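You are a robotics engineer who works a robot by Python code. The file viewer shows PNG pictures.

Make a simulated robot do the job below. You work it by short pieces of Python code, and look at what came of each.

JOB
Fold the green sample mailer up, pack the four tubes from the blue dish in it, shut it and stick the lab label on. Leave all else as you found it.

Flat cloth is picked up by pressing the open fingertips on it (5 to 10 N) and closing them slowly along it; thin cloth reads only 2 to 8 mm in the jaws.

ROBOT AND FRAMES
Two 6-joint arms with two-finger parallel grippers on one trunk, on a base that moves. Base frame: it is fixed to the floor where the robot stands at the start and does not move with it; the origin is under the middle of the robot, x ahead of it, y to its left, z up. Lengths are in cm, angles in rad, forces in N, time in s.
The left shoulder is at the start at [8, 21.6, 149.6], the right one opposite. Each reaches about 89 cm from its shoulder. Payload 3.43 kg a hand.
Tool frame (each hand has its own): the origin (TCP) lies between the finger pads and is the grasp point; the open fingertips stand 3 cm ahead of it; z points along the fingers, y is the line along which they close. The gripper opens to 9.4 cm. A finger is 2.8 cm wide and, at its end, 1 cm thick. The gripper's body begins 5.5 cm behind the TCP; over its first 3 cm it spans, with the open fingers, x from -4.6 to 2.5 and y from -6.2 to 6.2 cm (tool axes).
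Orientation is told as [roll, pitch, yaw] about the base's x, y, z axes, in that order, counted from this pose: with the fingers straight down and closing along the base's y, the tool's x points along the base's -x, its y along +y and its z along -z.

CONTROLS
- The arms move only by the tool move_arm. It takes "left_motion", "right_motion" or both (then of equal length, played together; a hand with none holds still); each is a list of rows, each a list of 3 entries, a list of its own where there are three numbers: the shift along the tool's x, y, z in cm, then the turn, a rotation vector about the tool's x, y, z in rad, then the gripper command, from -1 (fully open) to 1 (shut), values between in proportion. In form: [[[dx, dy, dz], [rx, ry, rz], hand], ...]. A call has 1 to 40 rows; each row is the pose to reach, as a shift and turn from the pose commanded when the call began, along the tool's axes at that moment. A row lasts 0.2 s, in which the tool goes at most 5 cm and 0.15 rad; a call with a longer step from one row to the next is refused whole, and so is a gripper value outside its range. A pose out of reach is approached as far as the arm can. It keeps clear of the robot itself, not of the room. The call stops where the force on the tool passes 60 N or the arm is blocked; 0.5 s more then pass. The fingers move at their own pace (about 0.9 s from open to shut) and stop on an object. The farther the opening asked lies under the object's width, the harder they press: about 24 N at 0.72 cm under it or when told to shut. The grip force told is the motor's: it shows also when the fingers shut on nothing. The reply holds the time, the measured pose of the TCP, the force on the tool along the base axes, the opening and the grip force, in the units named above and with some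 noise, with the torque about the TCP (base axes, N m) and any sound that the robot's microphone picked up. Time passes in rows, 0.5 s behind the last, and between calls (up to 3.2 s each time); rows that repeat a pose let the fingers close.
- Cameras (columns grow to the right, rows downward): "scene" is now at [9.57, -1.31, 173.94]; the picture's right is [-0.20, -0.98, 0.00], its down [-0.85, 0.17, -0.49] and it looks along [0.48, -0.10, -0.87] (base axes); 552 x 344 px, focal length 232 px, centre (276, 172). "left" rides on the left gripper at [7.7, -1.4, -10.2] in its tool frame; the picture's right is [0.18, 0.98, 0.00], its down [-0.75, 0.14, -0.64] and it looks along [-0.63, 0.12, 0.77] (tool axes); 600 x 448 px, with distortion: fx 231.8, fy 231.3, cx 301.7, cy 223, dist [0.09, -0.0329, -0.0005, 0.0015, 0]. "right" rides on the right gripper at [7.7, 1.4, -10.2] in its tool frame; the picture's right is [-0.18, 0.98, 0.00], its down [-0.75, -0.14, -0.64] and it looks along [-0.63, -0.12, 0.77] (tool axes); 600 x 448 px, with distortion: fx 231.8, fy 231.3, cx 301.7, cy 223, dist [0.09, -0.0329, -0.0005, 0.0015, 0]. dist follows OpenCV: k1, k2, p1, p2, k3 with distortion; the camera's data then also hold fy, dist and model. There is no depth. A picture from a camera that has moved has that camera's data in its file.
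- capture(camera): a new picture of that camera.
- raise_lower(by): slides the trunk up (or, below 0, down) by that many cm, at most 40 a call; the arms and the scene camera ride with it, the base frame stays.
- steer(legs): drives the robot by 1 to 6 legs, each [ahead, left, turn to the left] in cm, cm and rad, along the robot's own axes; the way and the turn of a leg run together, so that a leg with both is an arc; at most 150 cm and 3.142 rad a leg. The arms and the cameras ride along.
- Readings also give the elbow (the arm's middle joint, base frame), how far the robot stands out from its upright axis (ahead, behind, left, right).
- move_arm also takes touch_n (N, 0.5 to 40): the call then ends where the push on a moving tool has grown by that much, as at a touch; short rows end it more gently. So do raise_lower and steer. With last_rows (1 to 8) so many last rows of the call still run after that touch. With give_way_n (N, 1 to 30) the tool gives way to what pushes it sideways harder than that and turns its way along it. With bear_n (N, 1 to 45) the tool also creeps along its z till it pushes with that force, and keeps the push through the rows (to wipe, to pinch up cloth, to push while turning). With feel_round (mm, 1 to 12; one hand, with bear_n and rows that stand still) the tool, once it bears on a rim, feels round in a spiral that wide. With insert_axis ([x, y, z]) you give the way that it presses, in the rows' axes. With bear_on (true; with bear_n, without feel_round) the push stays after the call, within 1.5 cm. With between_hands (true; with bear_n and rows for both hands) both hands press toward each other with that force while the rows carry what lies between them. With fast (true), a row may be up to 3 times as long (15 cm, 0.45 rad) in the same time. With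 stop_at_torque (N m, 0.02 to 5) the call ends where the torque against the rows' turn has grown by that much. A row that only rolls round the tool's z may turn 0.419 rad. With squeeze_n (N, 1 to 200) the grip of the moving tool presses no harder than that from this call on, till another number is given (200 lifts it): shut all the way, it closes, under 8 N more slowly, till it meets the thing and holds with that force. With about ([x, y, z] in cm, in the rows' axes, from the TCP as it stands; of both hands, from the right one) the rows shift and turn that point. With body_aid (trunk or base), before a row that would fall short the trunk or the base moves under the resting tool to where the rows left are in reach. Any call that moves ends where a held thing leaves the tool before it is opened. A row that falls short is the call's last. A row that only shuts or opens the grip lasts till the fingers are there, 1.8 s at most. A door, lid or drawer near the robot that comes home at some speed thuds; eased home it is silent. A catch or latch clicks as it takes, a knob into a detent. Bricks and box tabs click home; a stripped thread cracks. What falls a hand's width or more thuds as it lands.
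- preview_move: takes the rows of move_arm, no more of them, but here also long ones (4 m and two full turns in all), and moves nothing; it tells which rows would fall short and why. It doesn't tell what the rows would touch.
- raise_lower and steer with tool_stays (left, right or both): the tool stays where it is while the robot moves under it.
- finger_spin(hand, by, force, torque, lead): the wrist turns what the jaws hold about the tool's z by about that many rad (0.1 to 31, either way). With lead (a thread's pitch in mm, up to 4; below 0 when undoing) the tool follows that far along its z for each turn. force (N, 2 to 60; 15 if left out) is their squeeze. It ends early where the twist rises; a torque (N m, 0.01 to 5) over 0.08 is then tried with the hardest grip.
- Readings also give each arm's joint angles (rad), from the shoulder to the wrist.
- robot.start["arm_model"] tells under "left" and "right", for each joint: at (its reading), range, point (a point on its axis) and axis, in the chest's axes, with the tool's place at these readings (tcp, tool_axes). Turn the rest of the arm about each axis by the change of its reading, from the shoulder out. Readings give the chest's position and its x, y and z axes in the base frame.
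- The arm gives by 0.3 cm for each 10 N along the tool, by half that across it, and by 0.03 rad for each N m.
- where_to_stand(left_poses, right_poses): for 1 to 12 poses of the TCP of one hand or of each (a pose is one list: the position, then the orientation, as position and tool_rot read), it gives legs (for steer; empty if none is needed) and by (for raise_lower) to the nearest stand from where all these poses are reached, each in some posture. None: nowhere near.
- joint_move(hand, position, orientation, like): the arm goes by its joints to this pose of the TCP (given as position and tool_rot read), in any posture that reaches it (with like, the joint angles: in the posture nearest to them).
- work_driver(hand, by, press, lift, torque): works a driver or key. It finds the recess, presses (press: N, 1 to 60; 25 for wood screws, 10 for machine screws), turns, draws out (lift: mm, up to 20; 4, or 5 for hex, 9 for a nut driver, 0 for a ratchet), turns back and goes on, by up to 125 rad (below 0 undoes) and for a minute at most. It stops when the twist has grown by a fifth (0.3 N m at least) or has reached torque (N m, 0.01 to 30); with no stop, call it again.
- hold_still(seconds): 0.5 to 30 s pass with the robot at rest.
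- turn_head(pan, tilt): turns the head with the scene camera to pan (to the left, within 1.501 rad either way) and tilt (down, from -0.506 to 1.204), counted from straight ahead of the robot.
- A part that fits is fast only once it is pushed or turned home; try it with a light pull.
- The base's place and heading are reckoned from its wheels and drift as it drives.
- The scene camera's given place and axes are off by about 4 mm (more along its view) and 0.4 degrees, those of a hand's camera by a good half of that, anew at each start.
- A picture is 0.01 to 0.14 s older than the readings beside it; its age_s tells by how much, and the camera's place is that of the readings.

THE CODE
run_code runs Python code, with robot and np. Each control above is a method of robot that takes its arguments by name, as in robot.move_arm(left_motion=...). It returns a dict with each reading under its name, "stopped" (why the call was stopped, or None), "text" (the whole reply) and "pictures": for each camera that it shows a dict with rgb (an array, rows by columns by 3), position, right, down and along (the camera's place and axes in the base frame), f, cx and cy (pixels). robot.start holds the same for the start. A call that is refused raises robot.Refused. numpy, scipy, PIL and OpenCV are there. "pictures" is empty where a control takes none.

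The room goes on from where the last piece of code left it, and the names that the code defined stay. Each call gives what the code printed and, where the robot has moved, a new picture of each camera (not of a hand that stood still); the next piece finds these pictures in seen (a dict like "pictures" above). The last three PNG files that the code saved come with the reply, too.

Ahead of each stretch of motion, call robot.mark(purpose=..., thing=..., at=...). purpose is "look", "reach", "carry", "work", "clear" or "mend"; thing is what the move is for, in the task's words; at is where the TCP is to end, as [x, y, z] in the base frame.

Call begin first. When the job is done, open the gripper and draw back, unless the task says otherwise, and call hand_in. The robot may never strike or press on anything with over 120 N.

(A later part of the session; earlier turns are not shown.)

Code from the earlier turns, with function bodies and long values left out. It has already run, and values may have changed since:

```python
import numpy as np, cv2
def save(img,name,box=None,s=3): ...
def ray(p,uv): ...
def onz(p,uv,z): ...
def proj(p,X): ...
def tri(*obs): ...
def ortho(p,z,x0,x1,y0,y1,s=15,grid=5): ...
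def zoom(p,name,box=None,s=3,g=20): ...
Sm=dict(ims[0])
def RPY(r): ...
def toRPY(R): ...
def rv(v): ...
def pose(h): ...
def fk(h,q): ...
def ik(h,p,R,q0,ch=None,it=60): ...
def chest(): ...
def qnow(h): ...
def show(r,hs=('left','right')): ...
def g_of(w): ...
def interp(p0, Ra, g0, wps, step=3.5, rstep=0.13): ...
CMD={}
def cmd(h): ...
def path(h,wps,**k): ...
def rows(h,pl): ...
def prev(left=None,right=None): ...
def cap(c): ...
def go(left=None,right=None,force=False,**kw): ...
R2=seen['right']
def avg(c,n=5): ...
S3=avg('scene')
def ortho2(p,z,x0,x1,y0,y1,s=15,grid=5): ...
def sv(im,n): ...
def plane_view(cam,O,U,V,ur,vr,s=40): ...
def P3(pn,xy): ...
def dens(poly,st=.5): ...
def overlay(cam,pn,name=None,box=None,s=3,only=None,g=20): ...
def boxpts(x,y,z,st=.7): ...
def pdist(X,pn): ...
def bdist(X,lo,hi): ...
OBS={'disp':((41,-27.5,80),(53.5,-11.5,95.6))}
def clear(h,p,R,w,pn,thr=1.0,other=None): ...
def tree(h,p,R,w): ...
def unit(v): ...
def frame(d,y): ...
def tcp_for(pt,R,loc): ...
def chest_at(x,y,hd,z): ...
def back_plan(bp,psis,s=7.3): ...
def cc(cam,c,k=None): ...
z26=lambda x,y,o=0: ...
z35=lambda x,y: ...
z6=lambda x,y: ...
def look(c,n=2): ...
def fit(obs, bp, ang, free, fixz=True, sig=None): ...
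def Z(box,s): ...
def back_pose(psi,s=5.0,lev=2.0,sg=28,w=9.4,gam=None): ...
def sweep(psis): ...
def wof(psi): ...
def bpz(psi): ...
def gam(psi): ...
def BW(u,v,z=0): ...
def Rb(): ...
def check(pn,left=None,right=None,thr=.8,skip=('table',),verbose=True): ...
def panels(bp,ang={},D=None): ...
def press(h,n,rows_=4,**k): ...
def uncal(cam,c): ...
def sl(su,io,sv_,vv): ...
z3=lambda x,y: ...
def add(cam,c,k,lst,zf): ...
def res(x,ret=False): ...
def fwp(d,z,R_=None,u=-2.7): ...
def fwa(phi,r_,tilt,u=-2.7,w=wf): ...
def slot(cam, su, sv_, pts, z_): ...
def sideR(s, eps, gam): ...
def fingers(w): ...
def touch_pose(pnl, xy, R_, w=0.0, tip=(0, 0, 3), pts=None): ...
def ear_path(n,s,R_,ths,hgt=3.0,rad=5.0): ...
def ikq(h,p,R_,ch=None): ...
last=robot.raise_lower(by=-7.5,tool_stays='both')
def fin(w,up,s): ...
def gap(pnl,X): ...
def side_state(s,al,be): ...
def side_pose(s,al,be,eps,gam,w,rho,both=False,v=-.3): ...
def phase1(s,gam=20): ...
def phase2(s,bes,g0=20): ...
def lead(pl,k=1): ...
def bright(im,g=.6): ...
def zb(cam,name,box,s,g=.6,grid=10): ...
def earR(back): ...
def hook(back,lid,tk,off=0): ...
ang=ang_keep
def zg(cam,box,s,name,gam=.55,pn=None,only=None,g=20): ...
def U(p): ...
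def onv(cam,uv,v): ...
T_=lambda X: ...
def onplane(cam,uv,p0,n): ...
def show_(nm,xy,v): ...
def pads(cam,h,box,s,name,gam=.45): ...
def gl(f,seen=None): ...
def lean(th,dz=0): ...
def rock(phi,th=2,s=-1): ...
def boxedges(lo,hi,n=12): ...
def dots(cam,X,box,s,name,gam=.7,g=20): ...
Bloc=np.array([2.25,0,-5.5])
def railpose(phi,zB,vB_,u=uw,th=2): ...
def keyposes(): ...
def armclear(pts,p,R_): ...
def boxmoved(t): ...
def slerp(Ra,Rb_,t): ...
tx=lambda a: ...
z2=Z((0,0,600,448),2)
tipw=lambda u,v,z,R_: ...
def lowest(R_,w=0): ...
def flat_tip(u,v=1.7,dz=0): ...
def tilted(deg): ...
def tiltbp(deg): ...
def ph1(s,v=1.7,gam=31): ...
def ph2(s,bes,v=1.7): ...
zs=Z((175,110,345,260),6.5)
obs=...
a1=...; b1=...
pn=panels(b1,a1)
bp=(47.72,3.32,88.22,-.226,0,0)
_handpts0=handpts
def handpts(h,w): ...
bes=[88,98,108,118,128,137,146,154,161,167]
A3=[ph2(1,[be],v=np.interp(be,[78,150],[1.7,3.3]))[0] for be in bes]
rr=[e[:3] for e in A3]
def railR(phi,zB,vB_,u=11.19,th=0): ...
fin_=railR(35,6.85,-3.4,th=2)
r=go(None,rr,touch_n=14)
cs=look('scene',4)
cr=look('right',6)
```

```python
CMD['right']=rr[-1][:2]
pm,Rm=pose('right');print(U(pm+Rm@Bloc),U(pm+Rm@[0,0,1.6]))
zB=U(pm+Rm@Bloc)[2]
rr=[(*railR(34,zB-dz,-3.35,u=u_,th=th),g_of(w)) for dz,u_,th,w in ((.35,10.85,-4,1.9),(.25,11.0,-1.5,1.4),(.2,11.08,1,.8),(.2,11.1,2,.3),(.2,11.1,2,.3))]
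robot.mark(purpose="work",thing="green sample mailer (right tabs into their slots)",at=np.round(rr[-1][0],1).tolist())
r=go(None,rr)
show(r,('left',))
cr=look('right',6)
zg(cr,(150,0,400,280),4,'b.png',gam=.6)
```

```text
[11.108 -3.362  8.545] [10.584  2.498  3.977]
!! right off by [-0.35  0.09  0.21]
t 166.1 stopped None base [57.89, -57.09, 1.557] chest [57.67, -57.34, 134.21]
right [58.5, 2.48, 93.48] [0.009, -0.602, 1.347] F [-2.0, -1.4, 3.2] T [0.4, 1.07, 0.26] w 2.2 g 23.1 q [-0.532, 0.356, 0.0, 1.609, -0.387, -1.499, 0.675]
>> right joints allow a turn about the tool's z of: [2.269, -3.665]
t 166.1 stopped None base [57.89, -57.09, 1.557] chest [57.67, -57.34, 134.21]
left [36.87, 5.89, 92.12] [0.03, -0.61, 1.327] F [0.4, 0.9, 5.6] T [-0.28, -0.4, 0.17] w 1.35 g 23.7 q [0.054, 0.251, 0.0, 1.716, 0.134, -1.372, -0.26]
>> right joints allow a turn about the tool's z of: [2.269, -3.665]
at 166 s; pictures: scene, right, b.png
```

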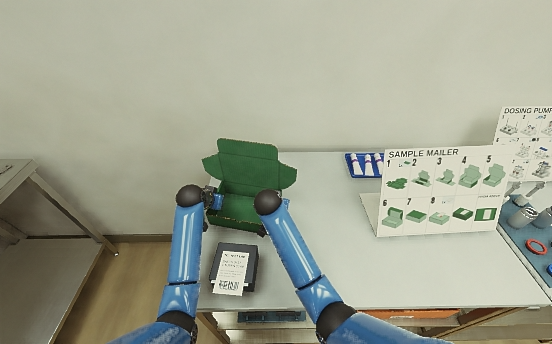

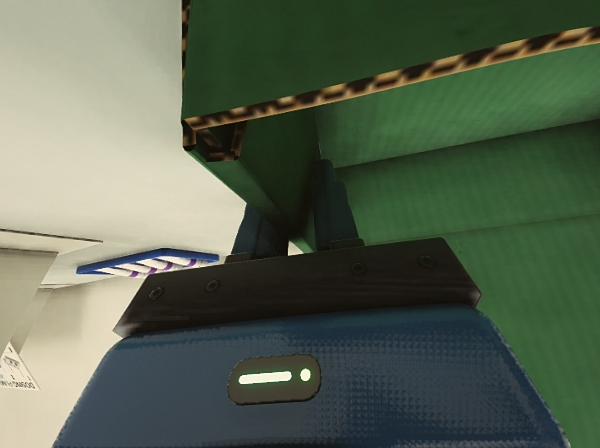

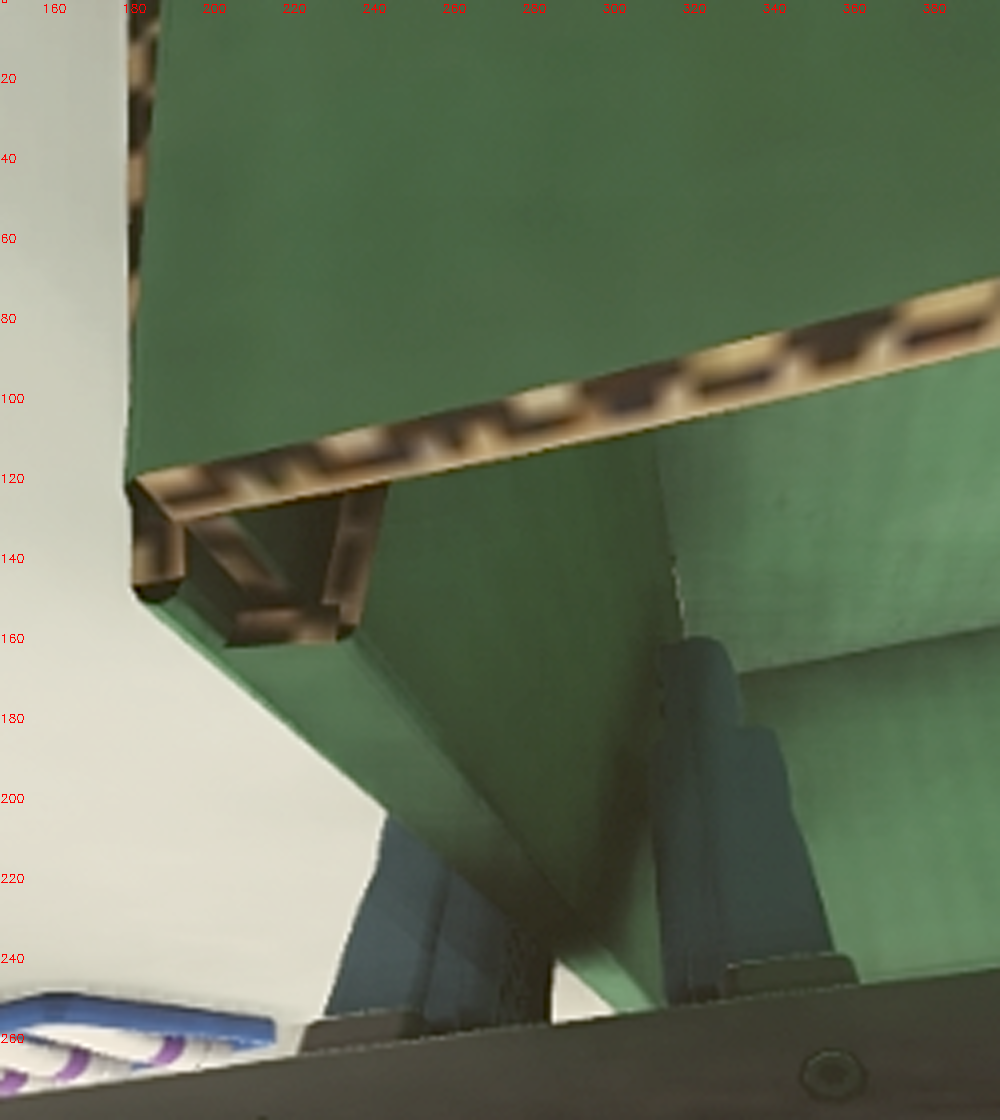

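```python
CMD['right']=rr[-1][:2]
seq=[(8.3,9.55,3.0),(7.9,9.25,4.2),(7.65,9.25,4.4),(7.7,9.6,4.4),(7.78,9.95,4.4),(7.86,10.3,4.4),(7.92,10.6,4.4),(7.95,10.9,4.4)]
rr=[(*railR(34,z_,-3.35,u=f_+w/2,th=2),g_of(w)) for z_,f_,w in seq]
robot.mark(purpose="mend",thing="green sample mailer (right tabs into their slots)",at=np.round(rr[-1][0],1).tolist())
r=go(None,rr)
CMD['right']=rr[-1][:2]
show(r,('left',))
pm,Rm=pose('right');print(U(pm+Rm@Bloc),U(pm+Rm@[1.4,last['right_width']/2,3]))
cr=look('right',6)
zg(cr,(150,0,450,280),3.5,'b.png',gam=.6)
```

```text
t 169.7 stopped None base [57.88, -57.09, 1.557] chest [57.78, -57.27, 134.17]
right [60.43, 2.08, 92.86] [-0.025, -0.591, 1.367] F [-10.1, 0.5, -2.2] T [0.03, 0.32, 0.06] w 4.55 g 5.4 q [-0.51, 0.33, 0.0, 1.632, -0.389, -1.508, 0.641]
>> right joints allow a turn about the tool's z of: [2.269, -3.491]
t 169.7 stopped None base [57.88, -57.09, 1.557] chest [57.78, -57.27, 134.17]
left [37.22, 5.75, 92.09] [0.026, -0.61, 1.316] F [8.2, -0.6, 5.5] T [-0.26, -0.37, 0.03] w 1.34 g 23.9 q [0.049, 0.25, 0.0, 1.717, 0.14, -1.375, -0.264]
>> right joints allow a turn about the tool's z of: [2.269, -3.491]
[12.637 -3.294  7.952] [10.454  2.131  1.322]
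at 170 s; pictures: scene, right, left, b.png
```

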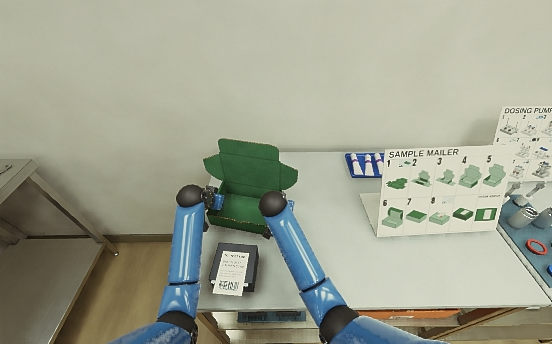

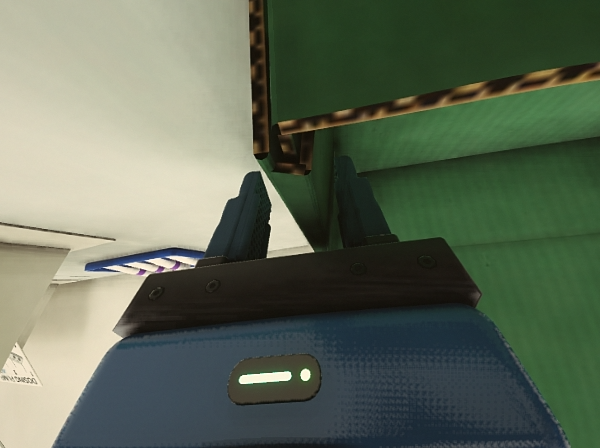

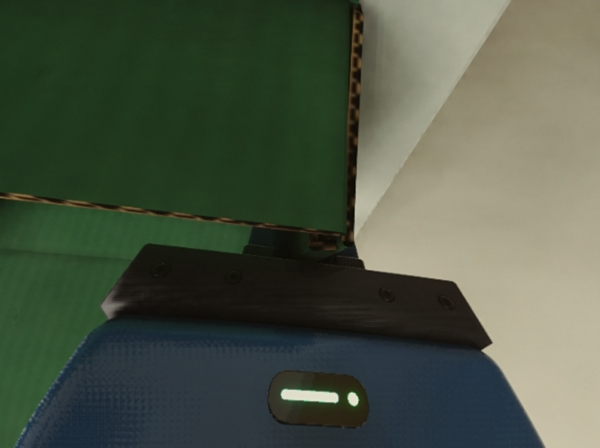

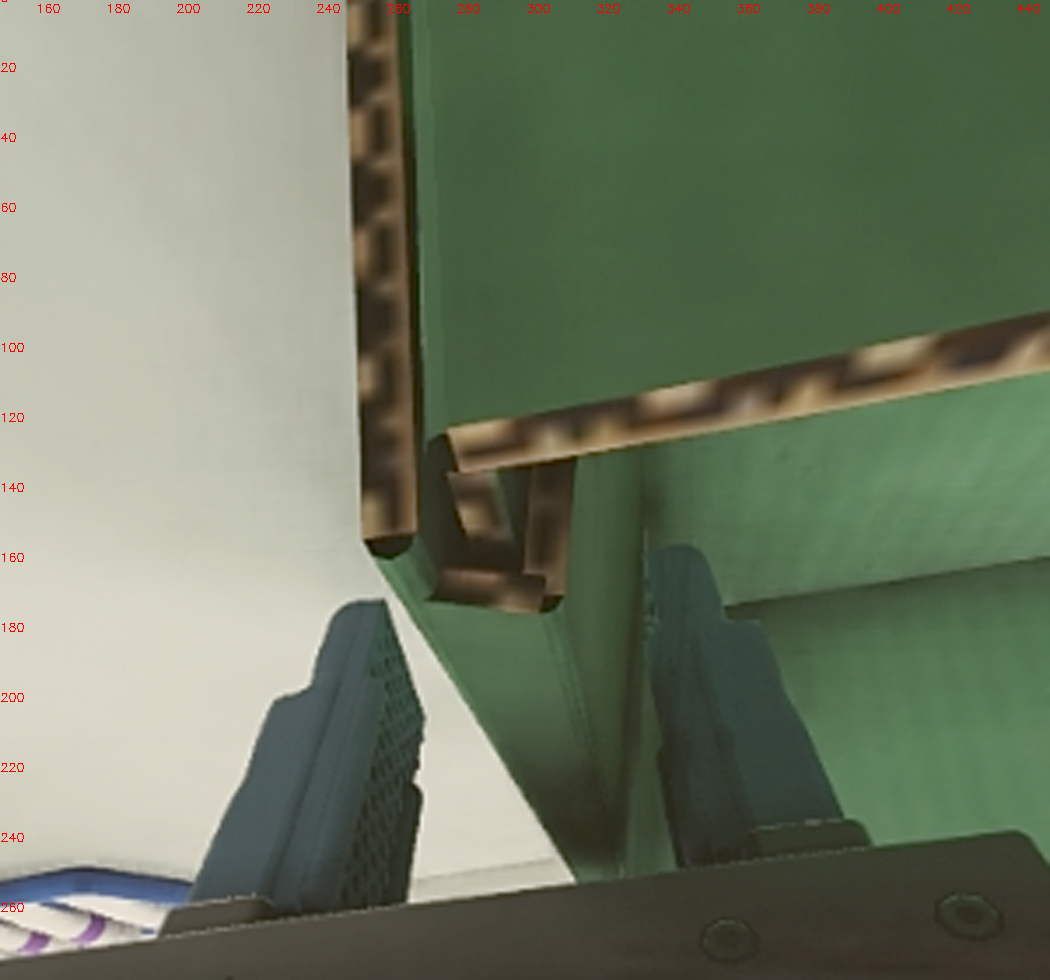

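```python
rr=[(*railR(34,7.97,-3.35,u=f_+2.2,th=2),g_of(4.4)) for f_ in (11.15,11.4,11.65)]
robot.mark(purpose="mend",thing="green sample mailer (right tabs into their slots)",at=np.round(rr[-1][0],1).tolist())
r=go(None,rr)
CMD['right']=rr[-1][:2]
show(r,('left',))
pm,Rm=pose('right');print(U(pm+Rm@Bloc),U(pm+Rm@[1.4,last['right_width']/2,3]))
cr=look('right',6)
zg(cr,(150,0,450,280),3.5,'b.png',gam=.6)
```

```text
!! right off by [-0.71  0.22  0.01]
t 170.6 stopped None base [57.88, -57.09, 1.559] chest [57.76, -57.27, 134.17]
right [60.82, 2.0, 92.9] [-0.024, -0.591, 1.367] F [-15.0, 0.6, -1.3] T [-0.04, 0.24, 0.0] w 4.63 g 6.7 q [-0.499, 0.321, 0.0, 1.648, -0.384, -1.51, 0.63]
>> right joints allow a turn about the tool's z of: [2.269, -3.491]
t 170.6 stopped None base [57.88, -57.09, 1.559] chest [57.76, -57.27, 134.17]
left [37.25, 5.93, 92.05] [0.022, -0.608, 1.321] F [10.9, -1.0, 6.4] T [-0.4, -0.43, 0.06] w 1.35 g 23.7 q [0.049, 0.25, 0.0, 1.717, 0.14, -1.375, -0.262]
>> right joints allow a turn about the tool's z of: [2.269, -3.491]
[13.04  -3.285  7.992] [10.809  2.139  1.363]
at 171 s; pictures: scene, right, b.png
```

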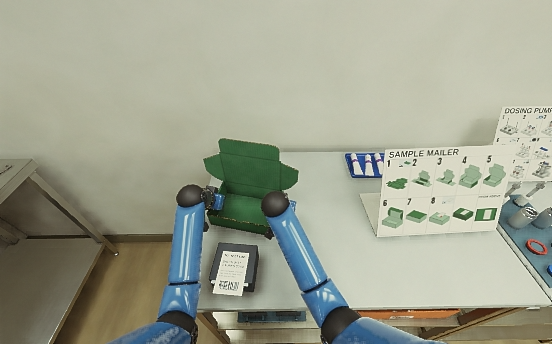

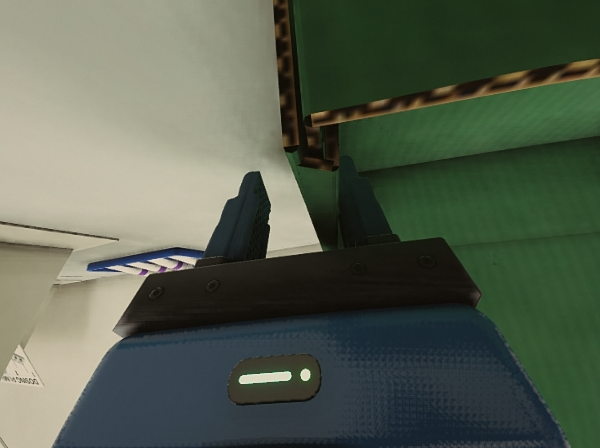

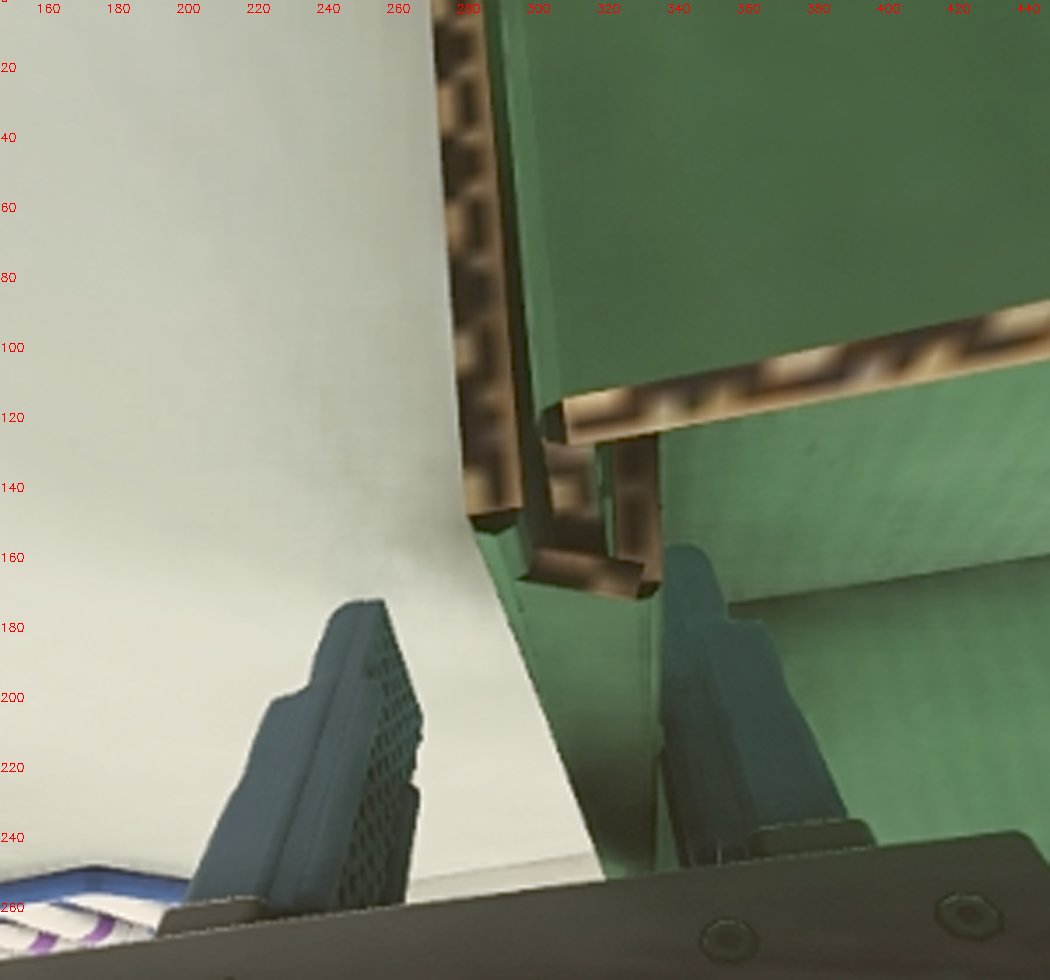

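```python
seq=[(34,7.97,11.3,4.0),(34,7.9,11.0,3.3),(34,7.8,10.85,2.6),(34,7.65,10.7,2.0),(34,7.45,10.6,1.5),(34.2,7.0,10.55,1.3),(34.6,6.6,10.55,1.3),(35,6.2,10.55,1.3),(35.4,5.85,10.55,1.3),(35.6,5.65,10.55,1.3)]
rr=lead([(*railR(ph,z_,-3.3,u=f_+w/2,th=2),g_of(w)) for ph,z_,f_,w in seq])
rr+=[(rr[-1][0],rr[-1][1],g_of(.3))]
robot.mark(purpose="work",thing="green sample mailer (right strip pressed flat, tabs into slots)",at=np.round(railR(35,6.85,-3.3,u=11.2)[0],1).tolist())
r=go(None,rr)
CMD['right']=rr[-1][:2]
show(r,('left',))
pm,Rm=pose('right');print(U(pm+Rm@Bloc),U(pm+Rm@[1.4,last['right_width']/2,3]))
cr=look('right',6)
zg(cr,(150,50,450,280),3.5,'b.png',gam=.6)
```

```text
!! right off by [ 0.15 -0.02  1.35]
t 172.9 stopped None base [57.89, -57.09, 1.557] chest [57.89, -57.6, 134.26]
right [59.13, 2.49, 92.06] [-0.017, -0.61, 1.358] F [10.8, -3.4, 28.9] T [-0.86, 0.66, 0.19] w 1.51 g 24.1 q [-0.531, 0.351, 0.0, 1.566, -0.407, -1.459, 0.682]
>> right joints allow a turn about the tool's z of: [2.269, -3.665]
t 172.9 stopped None base [57.89, -57.09, 1.557] chest [57.89, -57.6, 134.26]
left [36.87, 5.68, 92.19] [0.03, -0.609, 1.328] F [-2.2, 3.0, 3.1] T [-0.73, -0.37, 0.16] w 1.35 g 24.3 q [0.056, 0.251, 0.0, 1.709, 0.136, -1.368, -0.26]
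>> right joints allow a turn about the tool's z of: [2.269, -3.665]
[11.278 -3.247  7.058] [10.594  2.317  0.569]
at 173 s; pictures: scene, right, left, b.png
```

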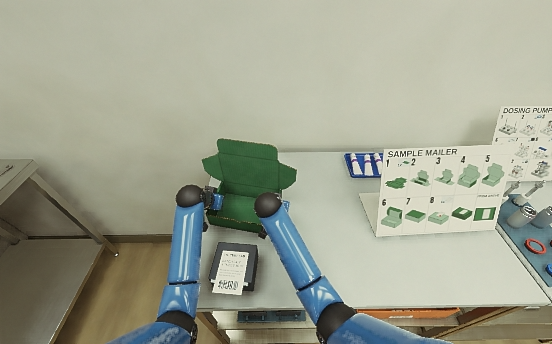

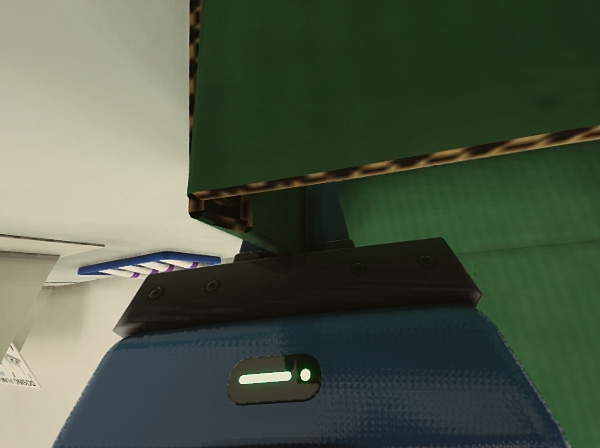

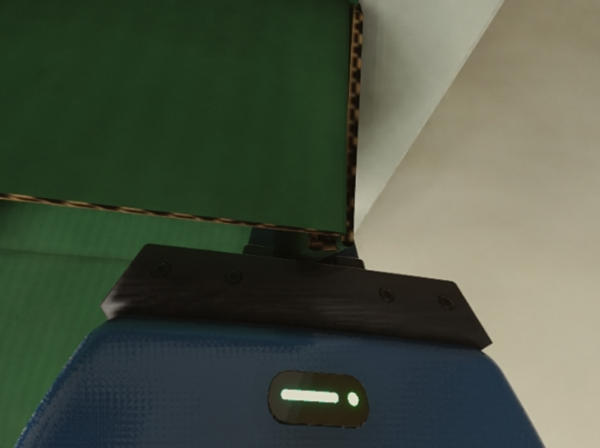

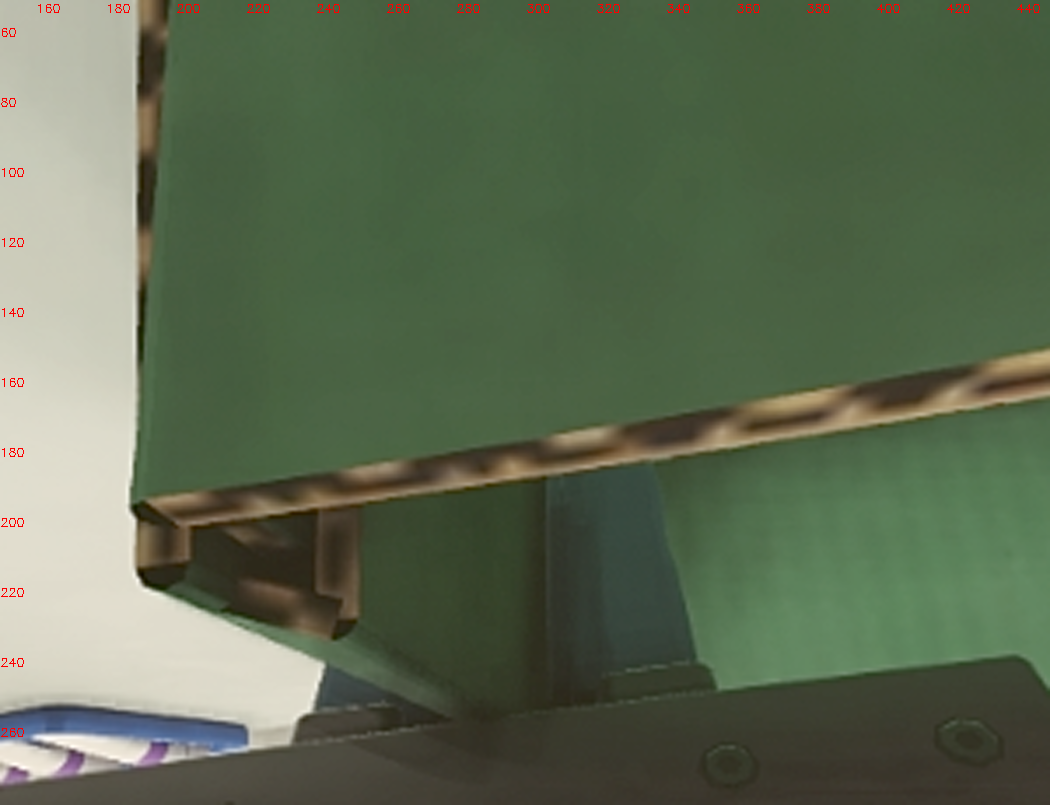

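```python
rr=[(*railR(ph,z_,-3.3,u=u_,th=3),g_of(.3)) for ph,z_,u_ in ((35.2,6.2,11.45),(34.9,6.7,11.7),(34.7,7.05,11.9),(34.7,7.1,11.95))]
robot.mark(purpose="mend",thing="green sample mailer (right tabs into their slots)",at=np.round(railR(35,7.05,-3.3,u=11.5)[0],1).tolist())
r=go(None,rr)
CMD['right']=rr[-1][:2]
show(r,('left',))
pm,Rm=pose('right');print(U(pm+Rm@Bloc),U(pm+Rm@[1.4,last['right_width']/2,3]))
cr=look('right',6)
zg(cr,(150,50,450,280),3.5,'b.png',gam=.6)
```

```text
!! right off by [-0.33  0.11  0.21]
t 174.1 stopped None base [57.86, -57.09, 1.559] chest [57.63, -57.3, 134.25]
right [59.35, 2.41, 92.29] [-0.036, -0.605, 1.366] F [-5.9, 0.9, -0.7] T [0.09, 0.62, 0.03] w 1.35 g 24.1 q [-0.532, 0.347, 0.0, 1.583, -0.417, -1.482, 0.675]
>> right joints allow a turn about the tool's z of: [2.269, -3.665]
t 174.1 stopped None base [57.86, -57.09, 1.559] chest [57.63, -57.3, 134.25]
left [36.9, 5.72, 92.19] [0.024, -0.608, 1.323] F [4.2, -2.6, 5.4] T [-0.35, -0.36, 0.03] w 1.35 g 23.8 q [0.052, 0.25, 0.0, 1.719, 0.14, -1.375, -0.262]
>> right joints allow a turn about the tool's z of: [2.269, -3.665]
[11.446 -3.261  7.311] [10.96   2.275  0.788]
at 174 s; pictures: scene, b.png
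```

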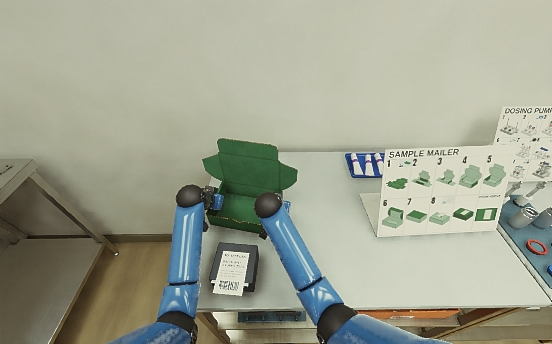

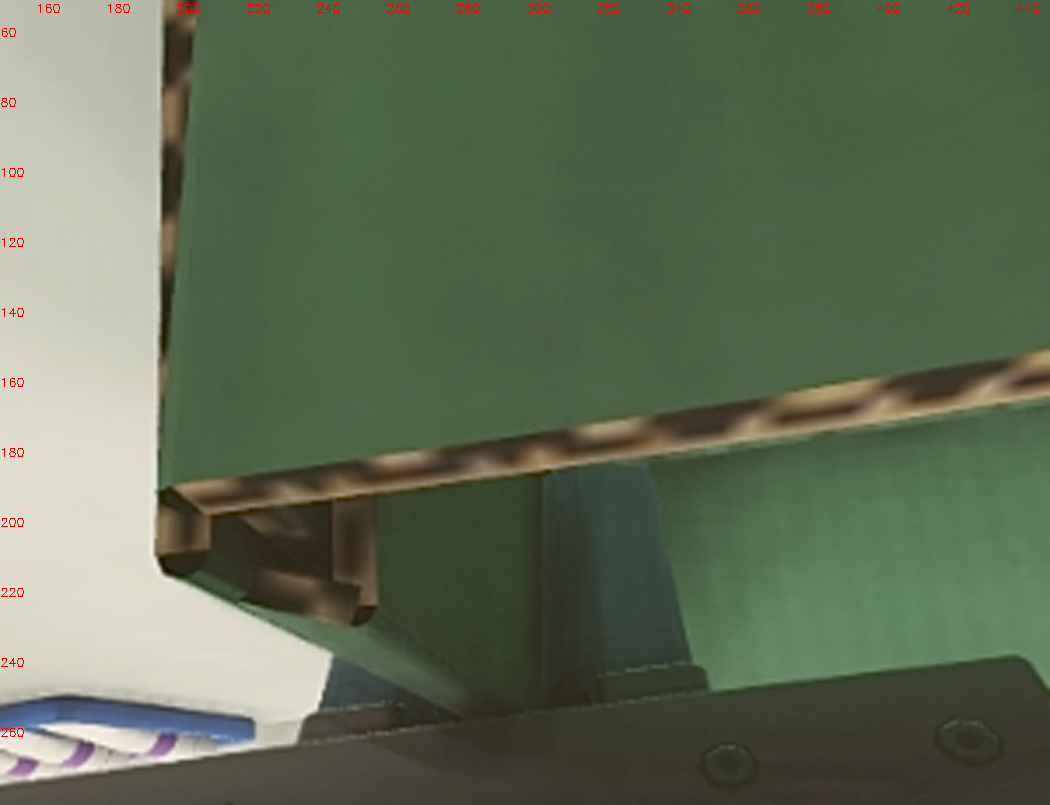

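```python
rr=[(*railR(ph,z_,-3.3+dv,u=11.9,th=3),1.0) for ph,z_,dv in ((34.9,6.7,0),(35.2,6.3,.03),(35.5,5.95,.06),(35.8,5.65,.1),(36,5.4,.12))]
robot.mark(purpose="work",thing="green sample mailer (right strip pressed flat, tabs into slots)",at=np.round(railR(35,6.85,-3.3,u=11.4)[0],1).tolist())
r=go(None,rr,squeeze_n=14)
CMD['right']=rr[-1][:2]
show(r,('left',))
pm,Rm=pose('right');print(U(pm+Rm@Bloc),U(pm+Rm@[1.4,last['right_width']/2,3]))
cr=look('right',6)
zg(cr,(150,50,450,280),3.5,'b.png',gam=.6)
```

```text
!! right off by [-0.52  0.07  1.62]
t 175.3 stopped None base [57.89, -57.09, 1.557] chest [57.75, -57.55, 134.29]
right [59.15, 2.56, 92.12] [-0.04, -0.616, 1.373] F [-2.1, -5.1, 28.3] T [-0.86, 0.55, 0.03] w 1.39 g 14.2 q [-0.532, 0.349, 0.0, 1.564, -0.422, -1.461, 0.677]
>> right joints allow a turn about the tool's z of: [2.269, -3.665]
>> heard: click, click
t 175.3 stopped None base [57.89, -57.09, 1.557] chest [57.75, -57.55, 134.29]
left [36.91, 5.68, 92.19] [0.031, -0.609, 1.325] F [2.6, 3.8, 2.1] T [-0.21, -0.38, 0.18] w 1.34 g 23.8 q [0.051, 0.253, 0.0, 1.709, 0.134, -1.37, -0.26]
>> right joints allow a turn about the tool's z of: [2.269, -3.665]
>> heard: click, click
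[11.231 -3.195  7.085] [10.718  2.409  0.622]
at 175 s; pictures: scene, b.png
```

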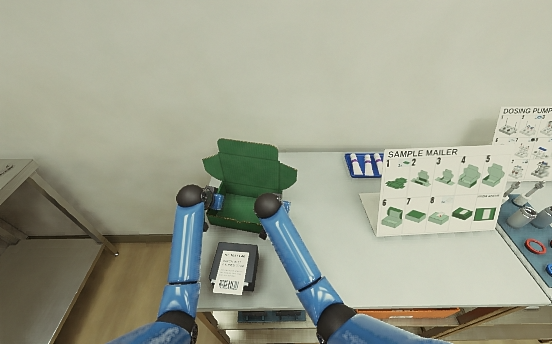

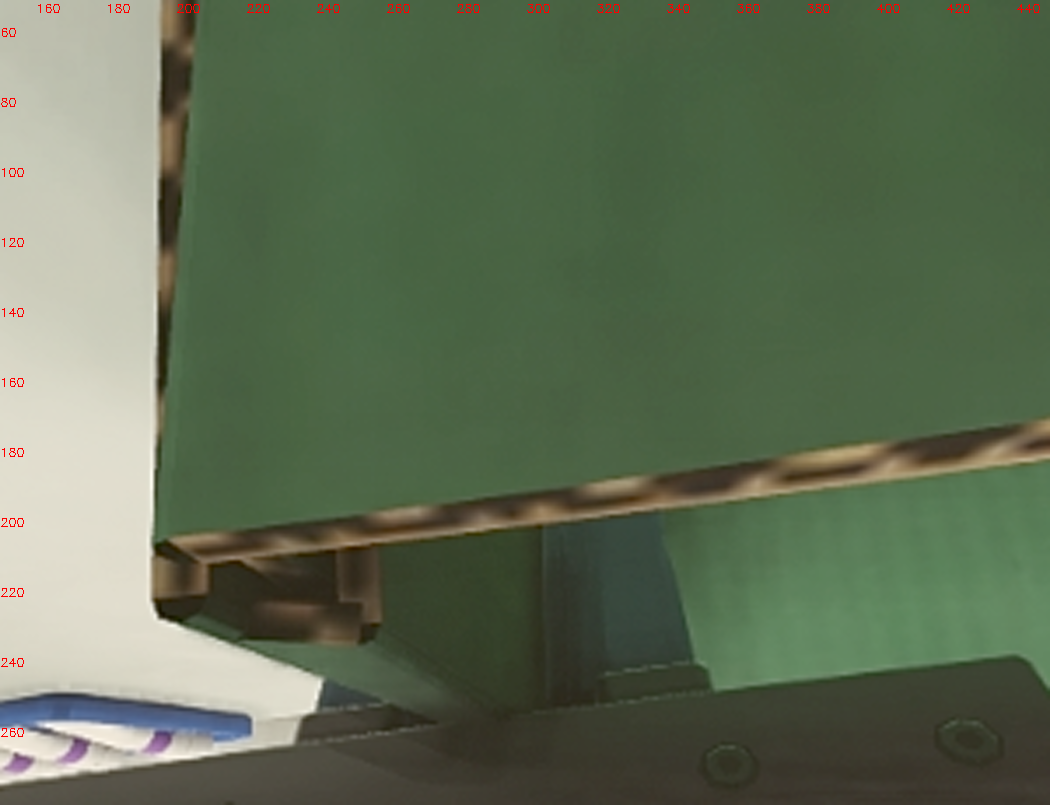

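```python
cs=look('scene',16);cr=look('right',12)
dots(cs,[],(335,140,405,245),11,'a.png',gam=.9,g=10)
dots(cr,[],(60,235,240,295),7,'b.png',gam=.9,g=10)
print(robot.start['text'][:1500])
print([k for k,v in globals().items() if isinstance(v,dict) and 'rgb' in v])
```

```text
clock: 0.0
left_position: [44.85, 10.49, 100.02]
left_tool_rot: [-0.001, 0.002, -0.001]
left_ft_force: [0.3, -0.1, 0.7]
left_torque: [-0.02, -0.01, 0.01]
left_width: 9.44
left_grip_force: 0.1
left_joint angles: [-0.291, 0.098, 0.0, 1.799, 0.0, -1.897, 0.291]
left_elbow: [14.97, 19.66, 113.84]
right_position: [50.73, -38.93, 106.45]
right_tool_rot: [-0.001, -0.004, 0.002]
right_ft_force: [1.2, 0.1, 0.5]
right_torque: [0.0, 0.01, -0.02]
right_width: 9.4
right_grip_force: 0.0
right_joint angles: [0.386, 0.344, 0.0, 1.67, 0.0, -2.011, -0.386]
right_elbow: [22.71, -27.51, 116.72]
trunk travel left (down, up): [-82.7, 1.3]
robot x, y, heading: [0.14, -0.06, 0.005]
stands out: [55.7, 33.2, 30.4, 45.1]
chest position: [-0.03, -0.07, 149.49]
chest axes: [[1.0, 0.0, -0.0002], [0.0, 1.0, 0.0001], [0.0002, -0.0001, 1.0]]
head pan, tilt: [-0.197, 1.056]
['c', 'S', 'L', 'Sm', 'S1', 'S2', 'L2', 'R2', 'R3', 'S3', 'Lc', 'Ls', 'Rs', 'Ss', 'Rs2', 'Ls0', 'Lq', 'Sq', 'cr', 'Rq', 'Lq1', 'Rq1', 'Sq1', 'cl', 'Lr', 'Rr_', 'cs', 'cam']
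at 175 s; pictures: a.png, b.png
```

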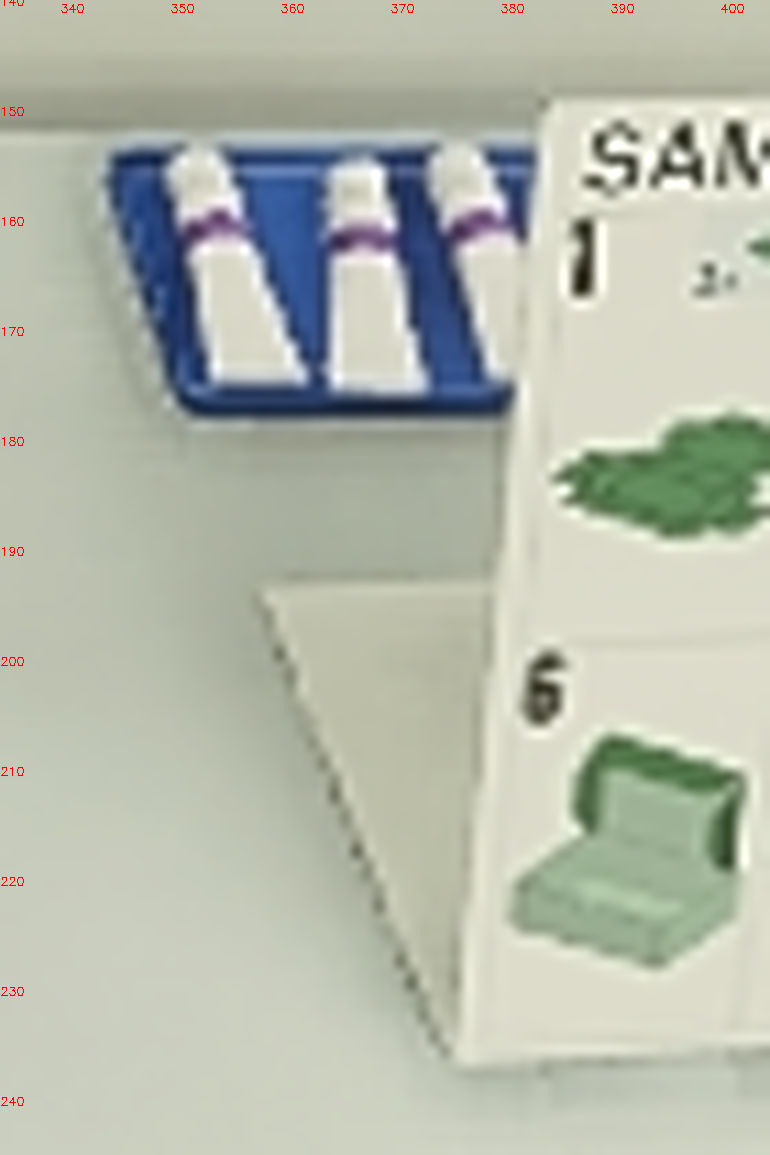

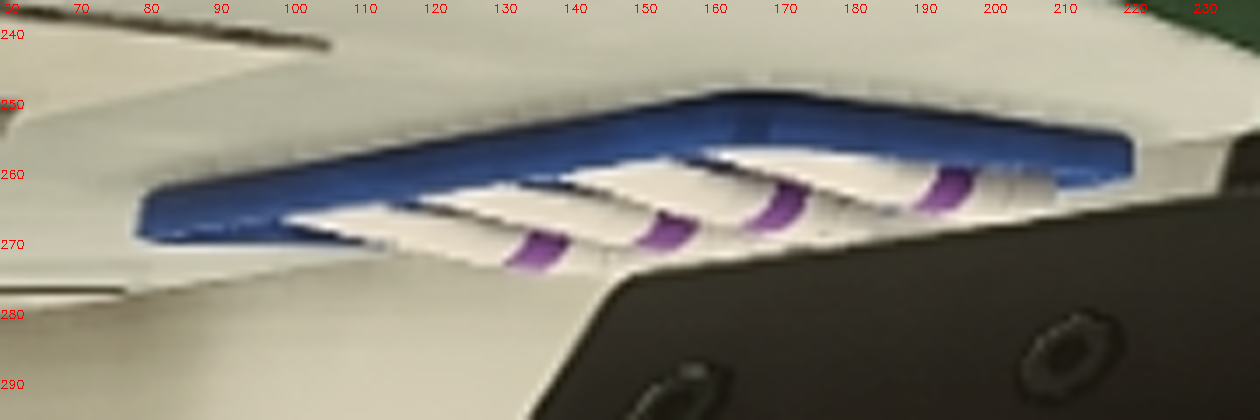

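```python
za=Z((335,140,405,245),11);zb_=Z((60,235,240,295),7)
print('BL top',tri((cs,za(108,153)),(cr,zb_(1134,172))))
print('FL bottom',tri((cs,za(190,415)),(cr,zb_(760,92))))
print('FL top',tri((cs,za(172,392)),(cr,zb_(755,143))))
print('band1',tri((cs,za(214,222)),(cr,zb_(945,200))))
print('band2',tri((cs,za(362,238)),(cr,zb_(778,218))))
print('band3',tri((cs,za(478,222)),(cr,zb_(667,240))))
for nm,uv,z in (('FR bottom',(152,192),88),('FL bottom',(760,92),88),('BL bottom',(1130,140),88),('foot corner',(328,45),88.1),('band4',(535,262),90.9)): print(nm,onz(cr,zb_(*uv),z).round(2))
for nm,uv,z in (('BL top',(108,153),89.7),('FL top',(172,392),89.7),('front rim',(500,395),89.7),('front bottom',(500,418),88),('foot corner',(260,583),88.1),('card corner',(450,1062),88),('crimp1 l',(210,382),89.4),('crimp1 r',(310,382),89.4),('cap1',(195,146),90.2),('crimp2 l',(330,388),89.4),('crimp2 r',(430,391),89.4),('cap2',(357,158),90.2),('b1l',(180,230),89.6),('b1r',(250,228),89.6),('b2l',(326,243),89.6),('b2r',(398,243),89.6)): print(nm,onz(cs,za(*uv),z).round(2))
for k in ('S','Sm','S1','S2','S3','L','L2','R2'):
    v=globals()[k];print(k,np.round(v['position'],1),np.round(v['along'],2),proj(v,np.array([103,28,89.]))[0].round(0))
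```

```text
BL top (array([91.12, 34.48, 89.41]), [0.05, 0.05])
FL bottom (array([91.41, 20.84, 88.07]), [0.28, 0.28])
FL top (array([90.38, 20.28, 89.64]), [0.0, 0.0])
band1 (array([94.07, 29.52, 90.15]), [0.22, 0.22])
band2 (array([99.84, 28.72, 90.05]), [0.35, 0.35])
band3 (array([104.76,  29.21,  90.26]), [0.22, 0.22])
FR bottom [115.59  21.84  88.  ]
FL bottom [92.18 21.8  88.  ]
BL bottom [93.  36.6 88. ]
foot corner [91.95 12.12 88.1 ]
band4 [106.23  26.51  90.9 ]
BL top [91.01 34.1  89.7 ]
FL top [90.35 20.22 89.7 ]
front rim [102.85  19.83  89.7 ]
front bottom [103.52  20.2   88.  ]
foot corner [91.97 12.08 88.1 ]
card corner [92.85 -7.16 88.  ]
crimp1 l [92.08 21.01 89.4 ]
crimp1 r [95.94 20.94 89.4 ]
cap1 [94.52 33.91 90.2 ]
crimp2 l [96.62 20.61 89.4 ]
crimp2 r [100.42  20.37  89.4 ]
cap2 [101.08  33.02  90.2 ]
b1l [92.93 29.41 89.6 ]
b1r [95.81 29.48 89.6 ]
b2l [98.67 28.52 89.6 ]
b2r [101.59  28.47  89.6 ]
S [  9.6  -1.3 173.9] [ 0.48 -0.1  -0.87] [182. 106.]
Sm [  9.6  -1.3 173.9] [ 0.48 -0.1  -0.87] [182. 106.]
S1 [  5.9  -7.4 175.4] [ 0.24 -0.62 -0.75] [-86. 366.]
S2 [ 59.8 -66.3 175. ] [ 0.1   0.61 -0.78] [324. 127.]
S3 [ 59.8 -66.3 175.1] [ 0.1   0.61 -0.78] [324. 127.]
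L [ 37.3   9.2 110.4] [ 0.63  0.12 -0.77] [327. 376.]
L2 [ 47.9 -39.5 114. ] [-0.11  0.63 -0.77] [ 15. 345.]
R2 [ 94.9 -37.5 117. ] [ 0.23  0.76 -0.6 ] [340. 281.]
at 175 s; pictures: none, as the robot has not moved
```

```python
dots(Sm,[],(150,75,215,135),14,'a.png',gam=.9,g=10)
dots(R2,[],(280,235,400,300),8,'b.png',gam=.9,g=10)
dots(S3,[],(280,60,480,220),5,'c.png',gam=.9,g=20)
```

```text
at 175 s; pictures: a.png, b.png, c.png
```

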